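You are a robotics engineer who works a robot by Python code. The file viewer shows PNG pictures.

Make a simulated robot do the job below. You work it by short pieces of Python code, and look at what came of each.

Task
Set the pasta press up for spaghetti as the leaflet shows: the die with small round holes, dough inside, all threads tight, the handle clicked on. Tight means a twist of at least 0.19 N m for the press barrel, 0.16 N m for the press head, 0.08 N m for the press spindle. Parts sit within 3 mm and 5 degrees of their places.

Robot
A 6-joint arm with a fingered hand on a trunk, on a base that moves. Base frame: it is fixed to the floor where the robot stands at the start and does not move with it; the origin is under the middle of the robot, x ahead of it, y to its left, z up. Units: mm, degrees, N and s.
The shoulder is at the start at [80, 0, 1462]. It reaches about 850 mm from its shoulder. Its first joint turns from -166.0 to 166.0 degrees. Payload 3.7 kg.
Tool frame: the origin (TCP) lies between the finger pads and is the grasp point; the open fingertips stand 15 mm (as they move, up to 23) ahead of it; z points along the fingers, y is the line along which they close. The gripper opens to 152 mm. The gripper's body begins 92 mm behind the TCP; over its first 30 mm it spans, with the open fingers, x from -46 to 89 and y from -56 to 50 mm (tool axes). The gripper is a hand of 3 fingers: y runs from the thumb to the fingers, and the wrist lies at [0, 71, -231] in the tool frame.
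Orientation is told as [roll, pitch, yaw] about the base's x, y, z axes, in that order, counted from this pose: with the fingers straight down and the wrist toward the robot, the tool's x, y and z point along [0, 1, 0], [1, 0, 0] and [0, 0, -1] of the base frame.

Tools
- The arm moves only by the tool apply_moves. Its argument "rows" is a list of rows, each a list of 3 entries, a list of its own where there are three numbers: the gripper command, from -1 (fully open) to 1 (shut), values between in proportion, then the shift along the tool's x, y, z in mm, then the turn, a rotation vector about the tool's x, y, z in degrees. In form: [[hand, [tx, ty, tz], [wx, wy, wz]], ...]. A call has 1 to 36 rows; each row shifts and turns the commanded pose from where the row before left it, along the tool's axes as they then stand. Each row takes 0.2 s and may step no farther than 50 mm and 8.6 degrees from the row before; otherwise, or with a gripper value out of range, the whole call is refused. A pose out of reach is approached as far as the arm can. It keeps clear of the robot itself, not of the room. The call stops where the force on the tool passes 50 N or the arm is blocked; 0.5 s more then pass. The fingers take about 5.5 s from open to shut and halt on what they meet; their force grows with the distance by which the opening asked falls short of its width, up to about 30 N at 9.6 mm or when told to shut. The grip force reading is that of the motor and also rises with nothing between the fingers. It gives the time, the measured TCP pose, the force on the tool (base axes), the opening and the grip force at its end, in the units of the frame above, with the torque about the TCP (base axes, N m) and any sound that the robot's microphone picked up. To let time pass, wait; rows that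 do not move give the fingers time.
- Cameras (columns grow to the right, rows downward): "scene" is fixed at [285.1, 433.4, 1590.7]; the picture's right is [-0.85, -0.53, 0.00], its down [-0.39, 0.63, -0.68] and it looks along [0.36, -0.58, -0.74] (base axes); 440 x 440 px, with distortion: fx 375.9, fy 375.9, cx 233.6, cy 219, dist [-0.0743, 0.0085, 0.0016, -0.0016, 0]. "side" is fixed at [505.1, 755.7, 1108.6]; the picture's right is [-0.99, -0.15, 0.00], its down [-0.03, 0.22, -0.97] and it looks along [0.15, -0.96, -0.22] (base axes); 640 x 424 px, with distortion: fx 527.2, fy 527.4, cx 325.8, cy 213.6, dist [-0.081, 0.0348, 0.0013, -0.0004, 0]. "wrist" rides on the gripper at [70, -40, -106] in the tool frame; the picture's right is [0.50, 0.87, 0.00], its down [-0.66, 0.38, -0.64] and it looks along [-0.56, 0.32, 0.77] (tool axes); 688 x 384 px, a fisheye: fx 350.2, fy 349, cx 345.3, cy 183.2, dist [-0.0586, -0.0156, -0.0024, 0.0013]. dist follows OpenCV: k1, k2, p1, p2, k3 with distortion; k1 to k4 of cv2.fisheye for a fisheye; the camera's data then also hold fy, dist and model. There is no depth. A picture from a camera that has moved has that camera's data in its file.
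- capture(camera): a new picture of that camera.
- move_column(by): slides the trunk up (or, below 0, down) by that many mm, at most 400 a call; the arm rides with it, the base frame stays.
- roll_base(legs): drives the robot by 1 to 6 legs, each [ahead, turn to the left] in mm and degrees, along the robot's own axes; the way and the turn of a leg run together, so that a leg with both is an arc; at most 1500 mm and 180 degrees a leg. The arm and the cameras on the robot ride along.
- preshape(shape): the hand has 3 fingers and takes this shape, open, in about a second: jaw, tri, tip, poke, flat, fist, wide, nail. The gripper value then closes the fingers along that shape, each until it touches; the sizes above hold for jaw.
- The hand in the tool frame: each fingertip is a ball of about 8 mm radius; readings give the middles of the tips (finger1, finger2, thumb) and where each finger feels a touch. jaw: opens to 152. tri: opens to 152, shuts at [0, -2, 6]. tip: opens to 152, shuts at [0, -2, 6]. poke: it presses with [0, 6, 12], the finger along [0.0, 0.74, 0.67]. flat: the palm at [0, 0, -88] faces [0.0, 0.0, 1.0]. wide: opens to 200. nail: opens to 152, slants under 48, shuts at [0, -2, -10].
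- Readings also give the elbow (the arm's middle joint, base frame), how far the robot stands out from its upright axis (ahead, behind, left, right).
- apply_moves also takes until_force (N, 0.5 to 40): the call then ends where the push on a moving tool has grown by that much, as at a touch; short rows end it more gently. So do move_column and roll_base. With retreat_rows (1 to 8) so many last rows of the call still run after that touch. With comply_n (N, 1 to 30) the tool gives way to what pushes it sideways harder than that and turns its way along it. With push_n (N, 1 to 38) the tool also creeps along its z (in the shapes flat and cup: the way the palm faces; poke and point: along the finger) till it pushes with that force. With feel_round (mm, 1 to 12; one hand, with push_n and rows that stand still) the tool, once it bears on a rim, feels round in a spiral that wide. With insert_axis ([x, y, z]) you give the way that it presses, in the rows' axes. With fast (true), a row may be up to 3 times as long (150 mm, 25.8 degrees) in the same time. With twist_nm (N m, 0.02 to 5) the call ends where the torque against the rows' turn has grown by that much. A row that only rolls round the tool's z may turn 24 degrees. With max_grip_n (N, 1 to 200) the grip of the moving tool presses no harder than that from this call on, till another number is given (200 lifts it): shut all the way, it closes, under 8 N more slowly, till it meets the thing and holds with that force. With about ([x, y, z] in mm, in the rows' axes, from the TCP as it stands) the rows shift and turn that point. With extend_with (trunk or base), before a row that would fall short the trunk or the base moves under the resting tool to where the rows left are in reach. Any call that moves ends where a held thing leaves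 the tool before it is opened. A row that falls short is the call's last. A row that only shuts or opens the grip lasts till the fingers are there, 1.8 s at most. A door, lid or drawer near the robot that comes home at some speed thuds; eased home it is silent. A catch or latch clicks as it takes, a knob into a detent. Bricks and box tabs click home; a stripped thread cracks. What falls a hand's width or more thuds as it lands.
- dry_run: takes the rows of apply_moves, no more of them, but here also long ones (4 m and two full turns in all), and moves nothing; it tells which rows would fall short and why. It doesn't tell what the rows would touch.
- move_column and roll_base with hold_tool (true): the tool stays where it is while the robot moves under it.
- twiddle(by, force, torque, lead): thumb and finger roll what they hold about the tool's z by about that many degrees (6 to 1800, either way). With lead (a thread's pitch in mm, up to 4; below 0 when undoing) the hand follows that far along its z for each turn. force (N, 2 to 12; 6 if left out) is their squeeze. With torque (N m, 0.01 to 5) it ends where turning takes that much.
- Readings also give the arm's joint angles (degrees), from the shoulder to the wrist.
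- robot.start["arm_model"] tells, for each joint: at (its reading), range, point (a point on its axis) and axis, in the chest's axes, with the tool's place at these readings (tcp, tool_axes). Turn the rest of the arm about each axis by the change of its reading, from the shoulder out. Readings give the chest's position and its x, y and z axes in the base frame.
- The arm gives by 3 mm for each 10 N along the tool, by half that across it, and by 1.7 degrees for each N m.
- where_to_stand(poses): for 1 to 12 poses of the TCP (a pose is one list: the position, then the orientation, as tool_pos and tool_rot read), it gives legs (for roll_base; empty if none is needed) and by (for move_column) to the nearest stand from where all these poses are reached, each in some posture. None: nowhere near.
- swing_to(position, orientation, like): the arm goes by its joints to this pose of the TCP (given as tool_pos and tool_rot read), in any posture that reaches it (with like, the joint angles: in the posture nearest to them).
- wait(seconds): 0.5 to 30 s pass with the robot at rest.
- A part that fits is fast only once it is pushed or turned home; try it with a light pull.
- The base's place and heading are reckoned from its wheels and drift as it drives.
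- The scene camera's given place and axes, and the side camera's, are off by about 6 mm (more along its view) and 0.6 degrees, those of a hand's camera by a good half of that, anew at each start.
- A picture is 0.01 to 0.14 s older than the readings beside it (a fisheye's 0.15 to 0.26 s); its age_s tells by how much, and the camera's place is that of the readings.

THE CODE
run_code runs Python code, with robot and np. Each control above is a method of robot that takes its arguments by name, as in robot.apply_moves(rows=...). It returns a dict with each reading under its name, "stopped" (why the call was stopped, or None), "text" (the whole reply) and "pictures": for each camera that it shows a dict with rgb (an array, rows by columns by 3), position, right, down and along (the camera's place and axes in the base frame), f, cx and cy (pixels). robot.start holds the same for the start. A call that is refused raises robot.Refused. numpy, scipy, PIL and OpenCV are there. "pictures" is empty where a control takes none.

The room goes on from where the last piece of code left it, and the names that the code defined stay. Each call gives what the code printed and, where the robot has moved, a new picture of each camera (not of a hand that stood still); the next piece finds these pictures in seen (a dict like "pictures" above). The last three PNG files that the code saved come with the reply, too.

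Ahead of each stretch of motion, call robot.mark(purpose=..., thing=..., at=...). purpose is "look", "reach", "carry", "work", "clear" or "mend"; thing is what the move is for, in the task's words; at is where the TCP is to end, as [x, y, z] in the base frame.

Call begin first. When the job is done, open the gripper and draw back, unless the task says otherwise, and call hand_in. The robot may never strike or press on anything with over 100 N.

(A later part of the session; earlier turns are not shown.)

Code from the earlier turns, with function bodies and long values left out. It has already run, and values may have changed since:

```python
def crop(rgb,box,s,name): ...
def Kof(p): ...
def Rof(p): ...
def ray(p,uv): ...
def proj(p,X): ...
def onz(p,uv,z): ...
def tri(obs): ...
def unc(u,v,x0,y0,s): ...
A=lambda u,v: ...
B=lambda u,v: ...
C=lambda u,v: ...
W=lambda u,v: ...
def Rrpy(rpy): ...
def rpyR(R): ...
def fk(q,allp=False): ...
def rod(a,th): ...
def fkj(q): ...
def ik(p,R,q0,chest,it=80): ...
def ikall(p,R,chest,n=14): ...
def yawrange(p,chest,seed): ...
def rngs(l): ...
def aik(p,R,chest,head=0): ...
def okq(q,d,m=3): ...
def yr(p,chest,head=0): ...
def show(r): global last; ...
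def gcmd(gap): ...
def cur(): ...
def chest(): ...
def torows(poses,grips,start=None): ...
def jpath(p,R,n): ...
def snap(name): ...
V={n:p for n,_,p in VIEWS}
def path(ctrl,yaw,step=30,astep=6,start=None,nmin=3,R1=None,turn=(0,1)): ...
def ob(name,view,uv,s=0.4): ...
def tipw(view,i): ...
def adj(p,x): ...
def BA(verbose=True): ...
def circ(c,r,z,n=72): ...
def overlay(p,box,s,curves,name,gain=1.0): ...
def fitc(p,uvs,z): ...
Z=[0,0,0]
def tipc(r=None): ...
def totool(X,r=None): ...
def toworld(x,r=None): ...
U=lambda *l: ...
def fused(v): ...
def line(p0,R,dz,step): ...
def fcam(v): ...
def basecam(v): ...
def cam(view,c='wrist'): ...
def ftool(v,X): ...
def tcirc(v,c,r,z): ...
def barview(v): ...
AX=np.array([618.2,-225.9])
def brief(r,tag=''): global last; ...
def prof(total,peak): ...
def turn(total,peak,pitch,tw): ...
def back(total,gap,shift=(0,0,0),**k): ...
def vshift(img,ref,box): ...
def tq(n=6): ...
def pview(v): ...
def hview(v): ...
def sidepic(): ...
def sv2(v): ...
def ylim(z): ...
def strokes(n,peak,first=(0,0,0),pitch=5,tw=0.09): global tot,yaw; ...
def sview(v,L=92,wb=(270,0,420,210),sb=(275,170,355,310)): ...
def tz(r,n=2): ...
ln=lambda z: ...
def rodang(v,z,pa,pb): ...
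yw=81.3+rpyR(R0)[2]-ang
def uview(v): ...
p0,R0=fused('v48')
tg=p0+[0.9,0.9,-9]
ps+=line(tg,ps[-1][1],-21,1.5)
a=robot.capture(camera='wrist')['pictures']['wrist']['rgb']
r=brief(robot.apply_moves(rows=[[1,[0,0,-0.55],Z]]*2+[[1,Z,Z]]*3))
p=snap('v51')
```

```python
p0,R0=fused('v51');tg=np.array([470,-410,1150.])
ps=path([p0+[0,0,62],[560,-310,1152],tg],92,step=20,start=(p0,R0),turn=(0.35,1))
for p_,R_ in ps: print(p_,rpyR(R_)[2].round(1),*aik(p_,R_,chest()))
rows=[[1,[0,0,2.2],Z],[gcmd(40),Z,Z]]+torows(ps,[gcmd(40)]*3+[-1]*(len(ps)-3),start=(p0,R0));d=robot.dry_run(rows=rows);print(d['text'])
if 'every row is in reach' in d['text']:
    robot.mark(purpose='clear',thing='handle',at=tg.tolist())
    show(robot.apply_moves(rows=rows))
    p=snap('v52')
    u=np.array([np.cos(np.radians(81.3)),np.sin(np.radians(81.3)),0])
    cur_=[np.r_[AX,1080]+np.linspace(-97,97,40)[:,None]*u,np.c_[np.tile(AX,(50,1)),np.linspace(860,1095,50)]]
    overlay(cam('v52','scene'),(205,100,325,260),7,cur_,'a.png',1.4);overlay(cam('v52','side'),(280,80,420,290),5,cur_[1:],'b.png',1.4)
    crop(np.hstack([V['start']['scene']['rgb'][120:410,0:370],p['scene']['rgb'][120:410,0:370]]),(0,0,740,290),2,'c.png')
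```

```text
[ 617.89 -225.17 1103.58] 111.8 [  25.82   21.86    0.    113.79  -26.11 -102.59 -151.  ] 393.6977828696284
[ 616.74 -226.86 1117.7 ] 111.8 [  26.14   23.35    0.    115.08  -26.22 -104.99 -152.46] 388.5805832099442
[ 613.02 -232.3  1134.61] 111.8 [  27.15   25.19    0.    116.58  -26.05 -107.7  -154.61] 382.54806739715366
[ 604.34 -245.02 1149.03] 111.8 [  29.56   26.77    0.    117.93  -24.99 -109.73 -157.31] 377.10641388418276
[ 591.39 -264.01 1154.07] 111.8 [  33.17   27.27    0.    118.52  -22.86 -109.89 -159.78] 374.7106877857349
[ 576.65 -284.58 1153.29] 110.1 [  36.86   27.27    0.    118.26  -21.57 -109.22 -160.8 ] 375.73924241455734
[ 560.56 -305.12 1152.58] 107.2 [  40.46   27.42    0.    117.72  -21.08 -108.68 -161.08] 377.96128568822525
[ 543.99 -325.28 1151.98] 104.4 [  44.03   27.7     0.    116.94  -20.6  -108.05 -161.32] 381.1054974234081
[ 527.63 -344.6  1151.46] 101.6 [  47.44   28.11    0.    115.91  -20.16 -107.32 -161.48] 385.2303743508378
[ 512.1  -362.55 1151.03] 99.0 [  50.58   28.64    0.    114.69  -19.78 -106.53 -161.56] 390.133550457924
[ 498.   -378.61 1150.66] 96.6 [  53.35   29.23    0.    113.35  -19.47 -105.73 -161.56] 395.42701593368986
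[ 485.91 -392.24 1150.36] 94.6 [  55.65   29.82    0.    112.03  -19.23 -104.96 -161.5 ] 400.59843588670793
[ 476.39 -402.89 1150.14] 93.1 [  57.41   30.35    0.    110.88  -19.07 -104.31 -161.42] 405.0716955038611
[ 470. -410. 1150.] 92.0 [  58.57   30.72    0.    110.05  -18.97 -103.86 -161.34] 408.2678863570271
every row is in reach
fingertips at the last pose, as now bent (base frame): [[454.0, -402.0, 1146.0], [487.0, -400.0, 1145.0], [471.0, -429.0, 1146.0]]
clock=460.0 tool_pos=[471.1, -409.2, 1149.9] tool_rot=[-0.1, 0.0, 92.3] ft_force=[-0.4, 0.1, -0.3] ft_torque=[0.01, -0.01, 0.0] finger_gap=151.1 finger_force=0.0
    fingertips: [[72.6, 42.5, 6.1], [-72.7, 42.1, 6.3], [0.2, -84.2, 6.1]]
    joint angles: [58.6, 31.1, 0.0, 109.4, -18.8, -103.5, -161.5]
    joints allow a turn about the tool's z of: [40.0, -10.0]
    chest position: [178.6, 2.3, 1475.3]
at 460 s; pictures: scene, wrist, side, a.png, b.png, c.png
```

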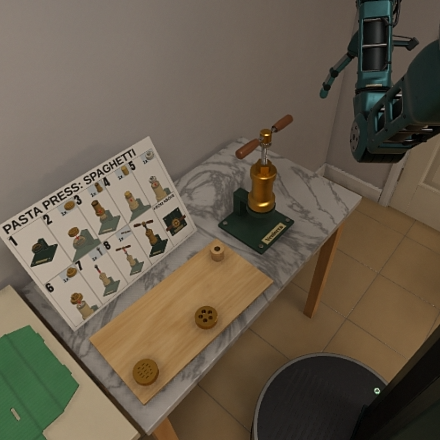

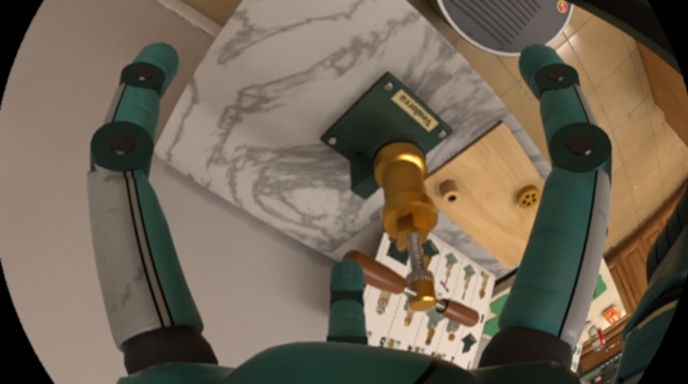

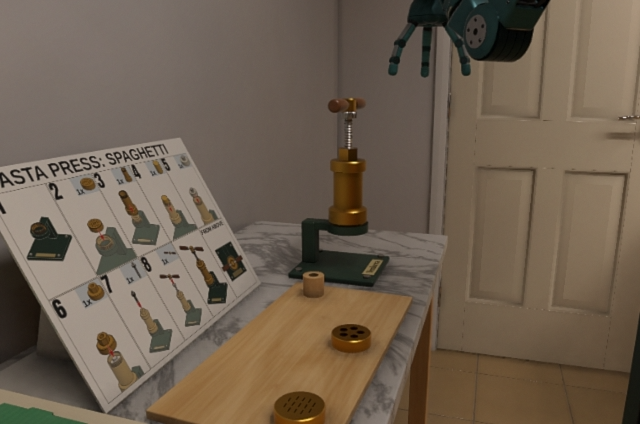

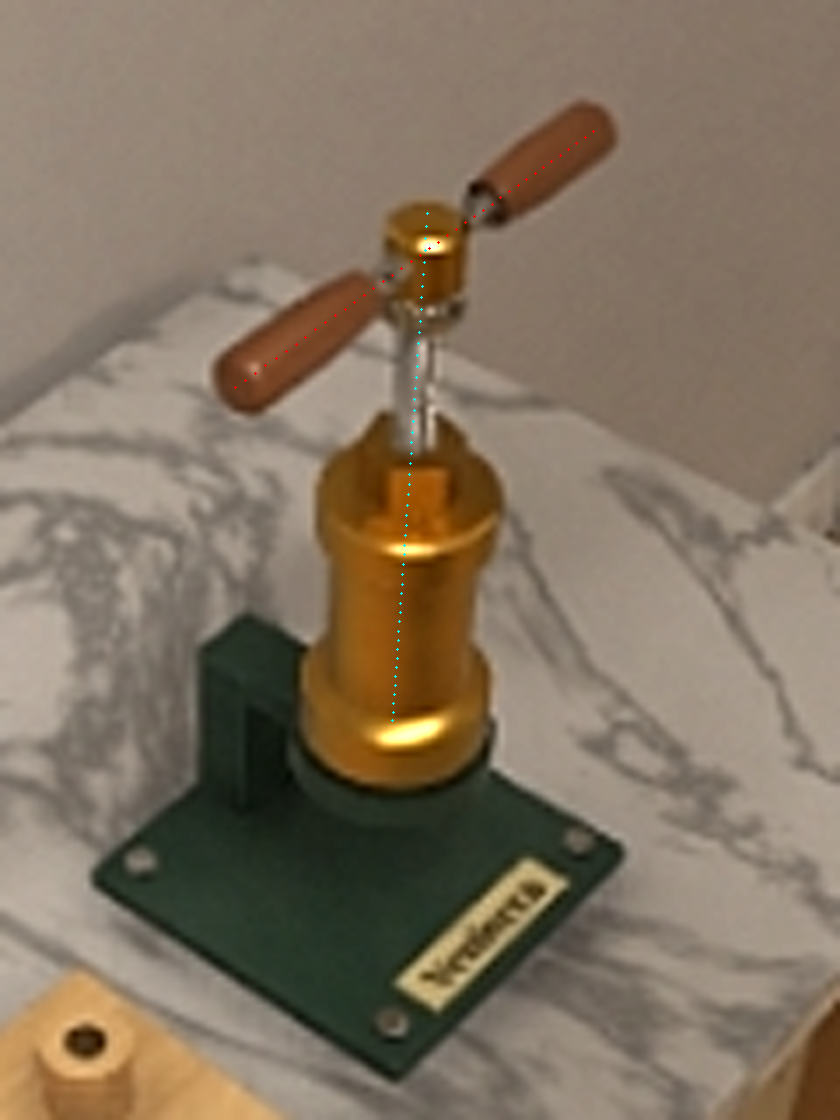

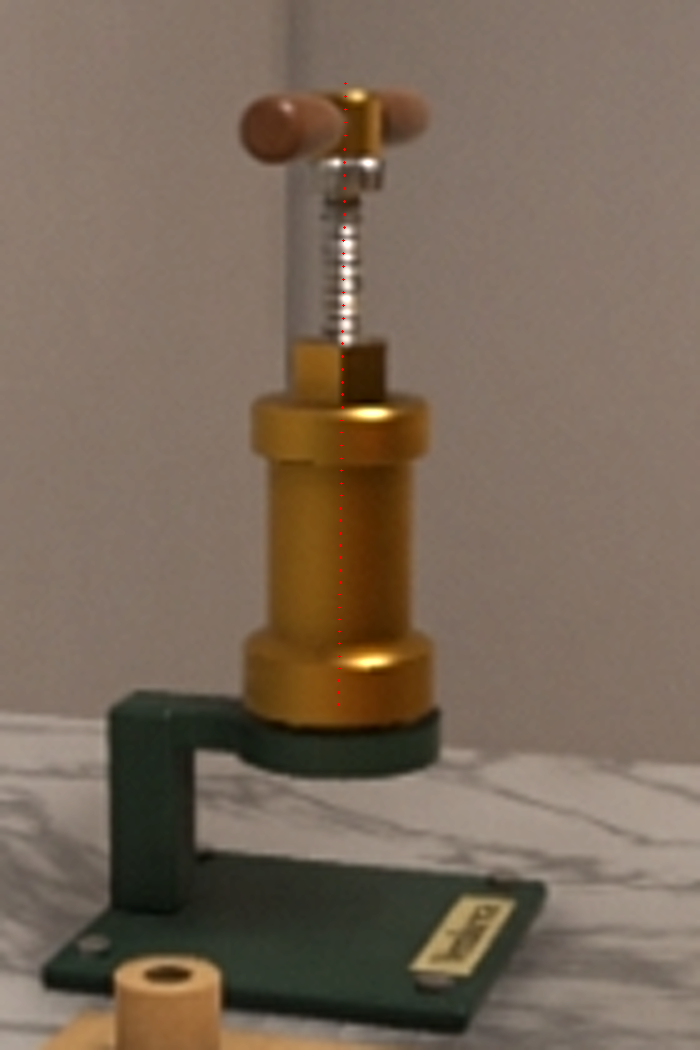

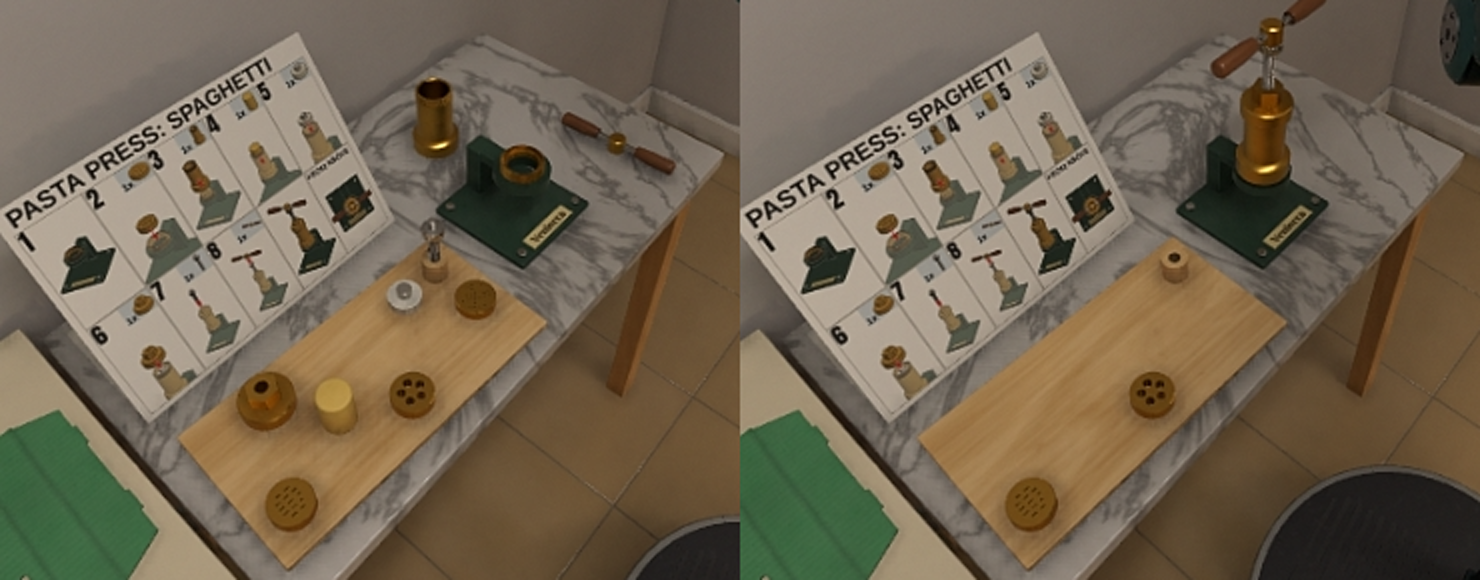

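Request:
hand_in()

```text
Handed in.
```

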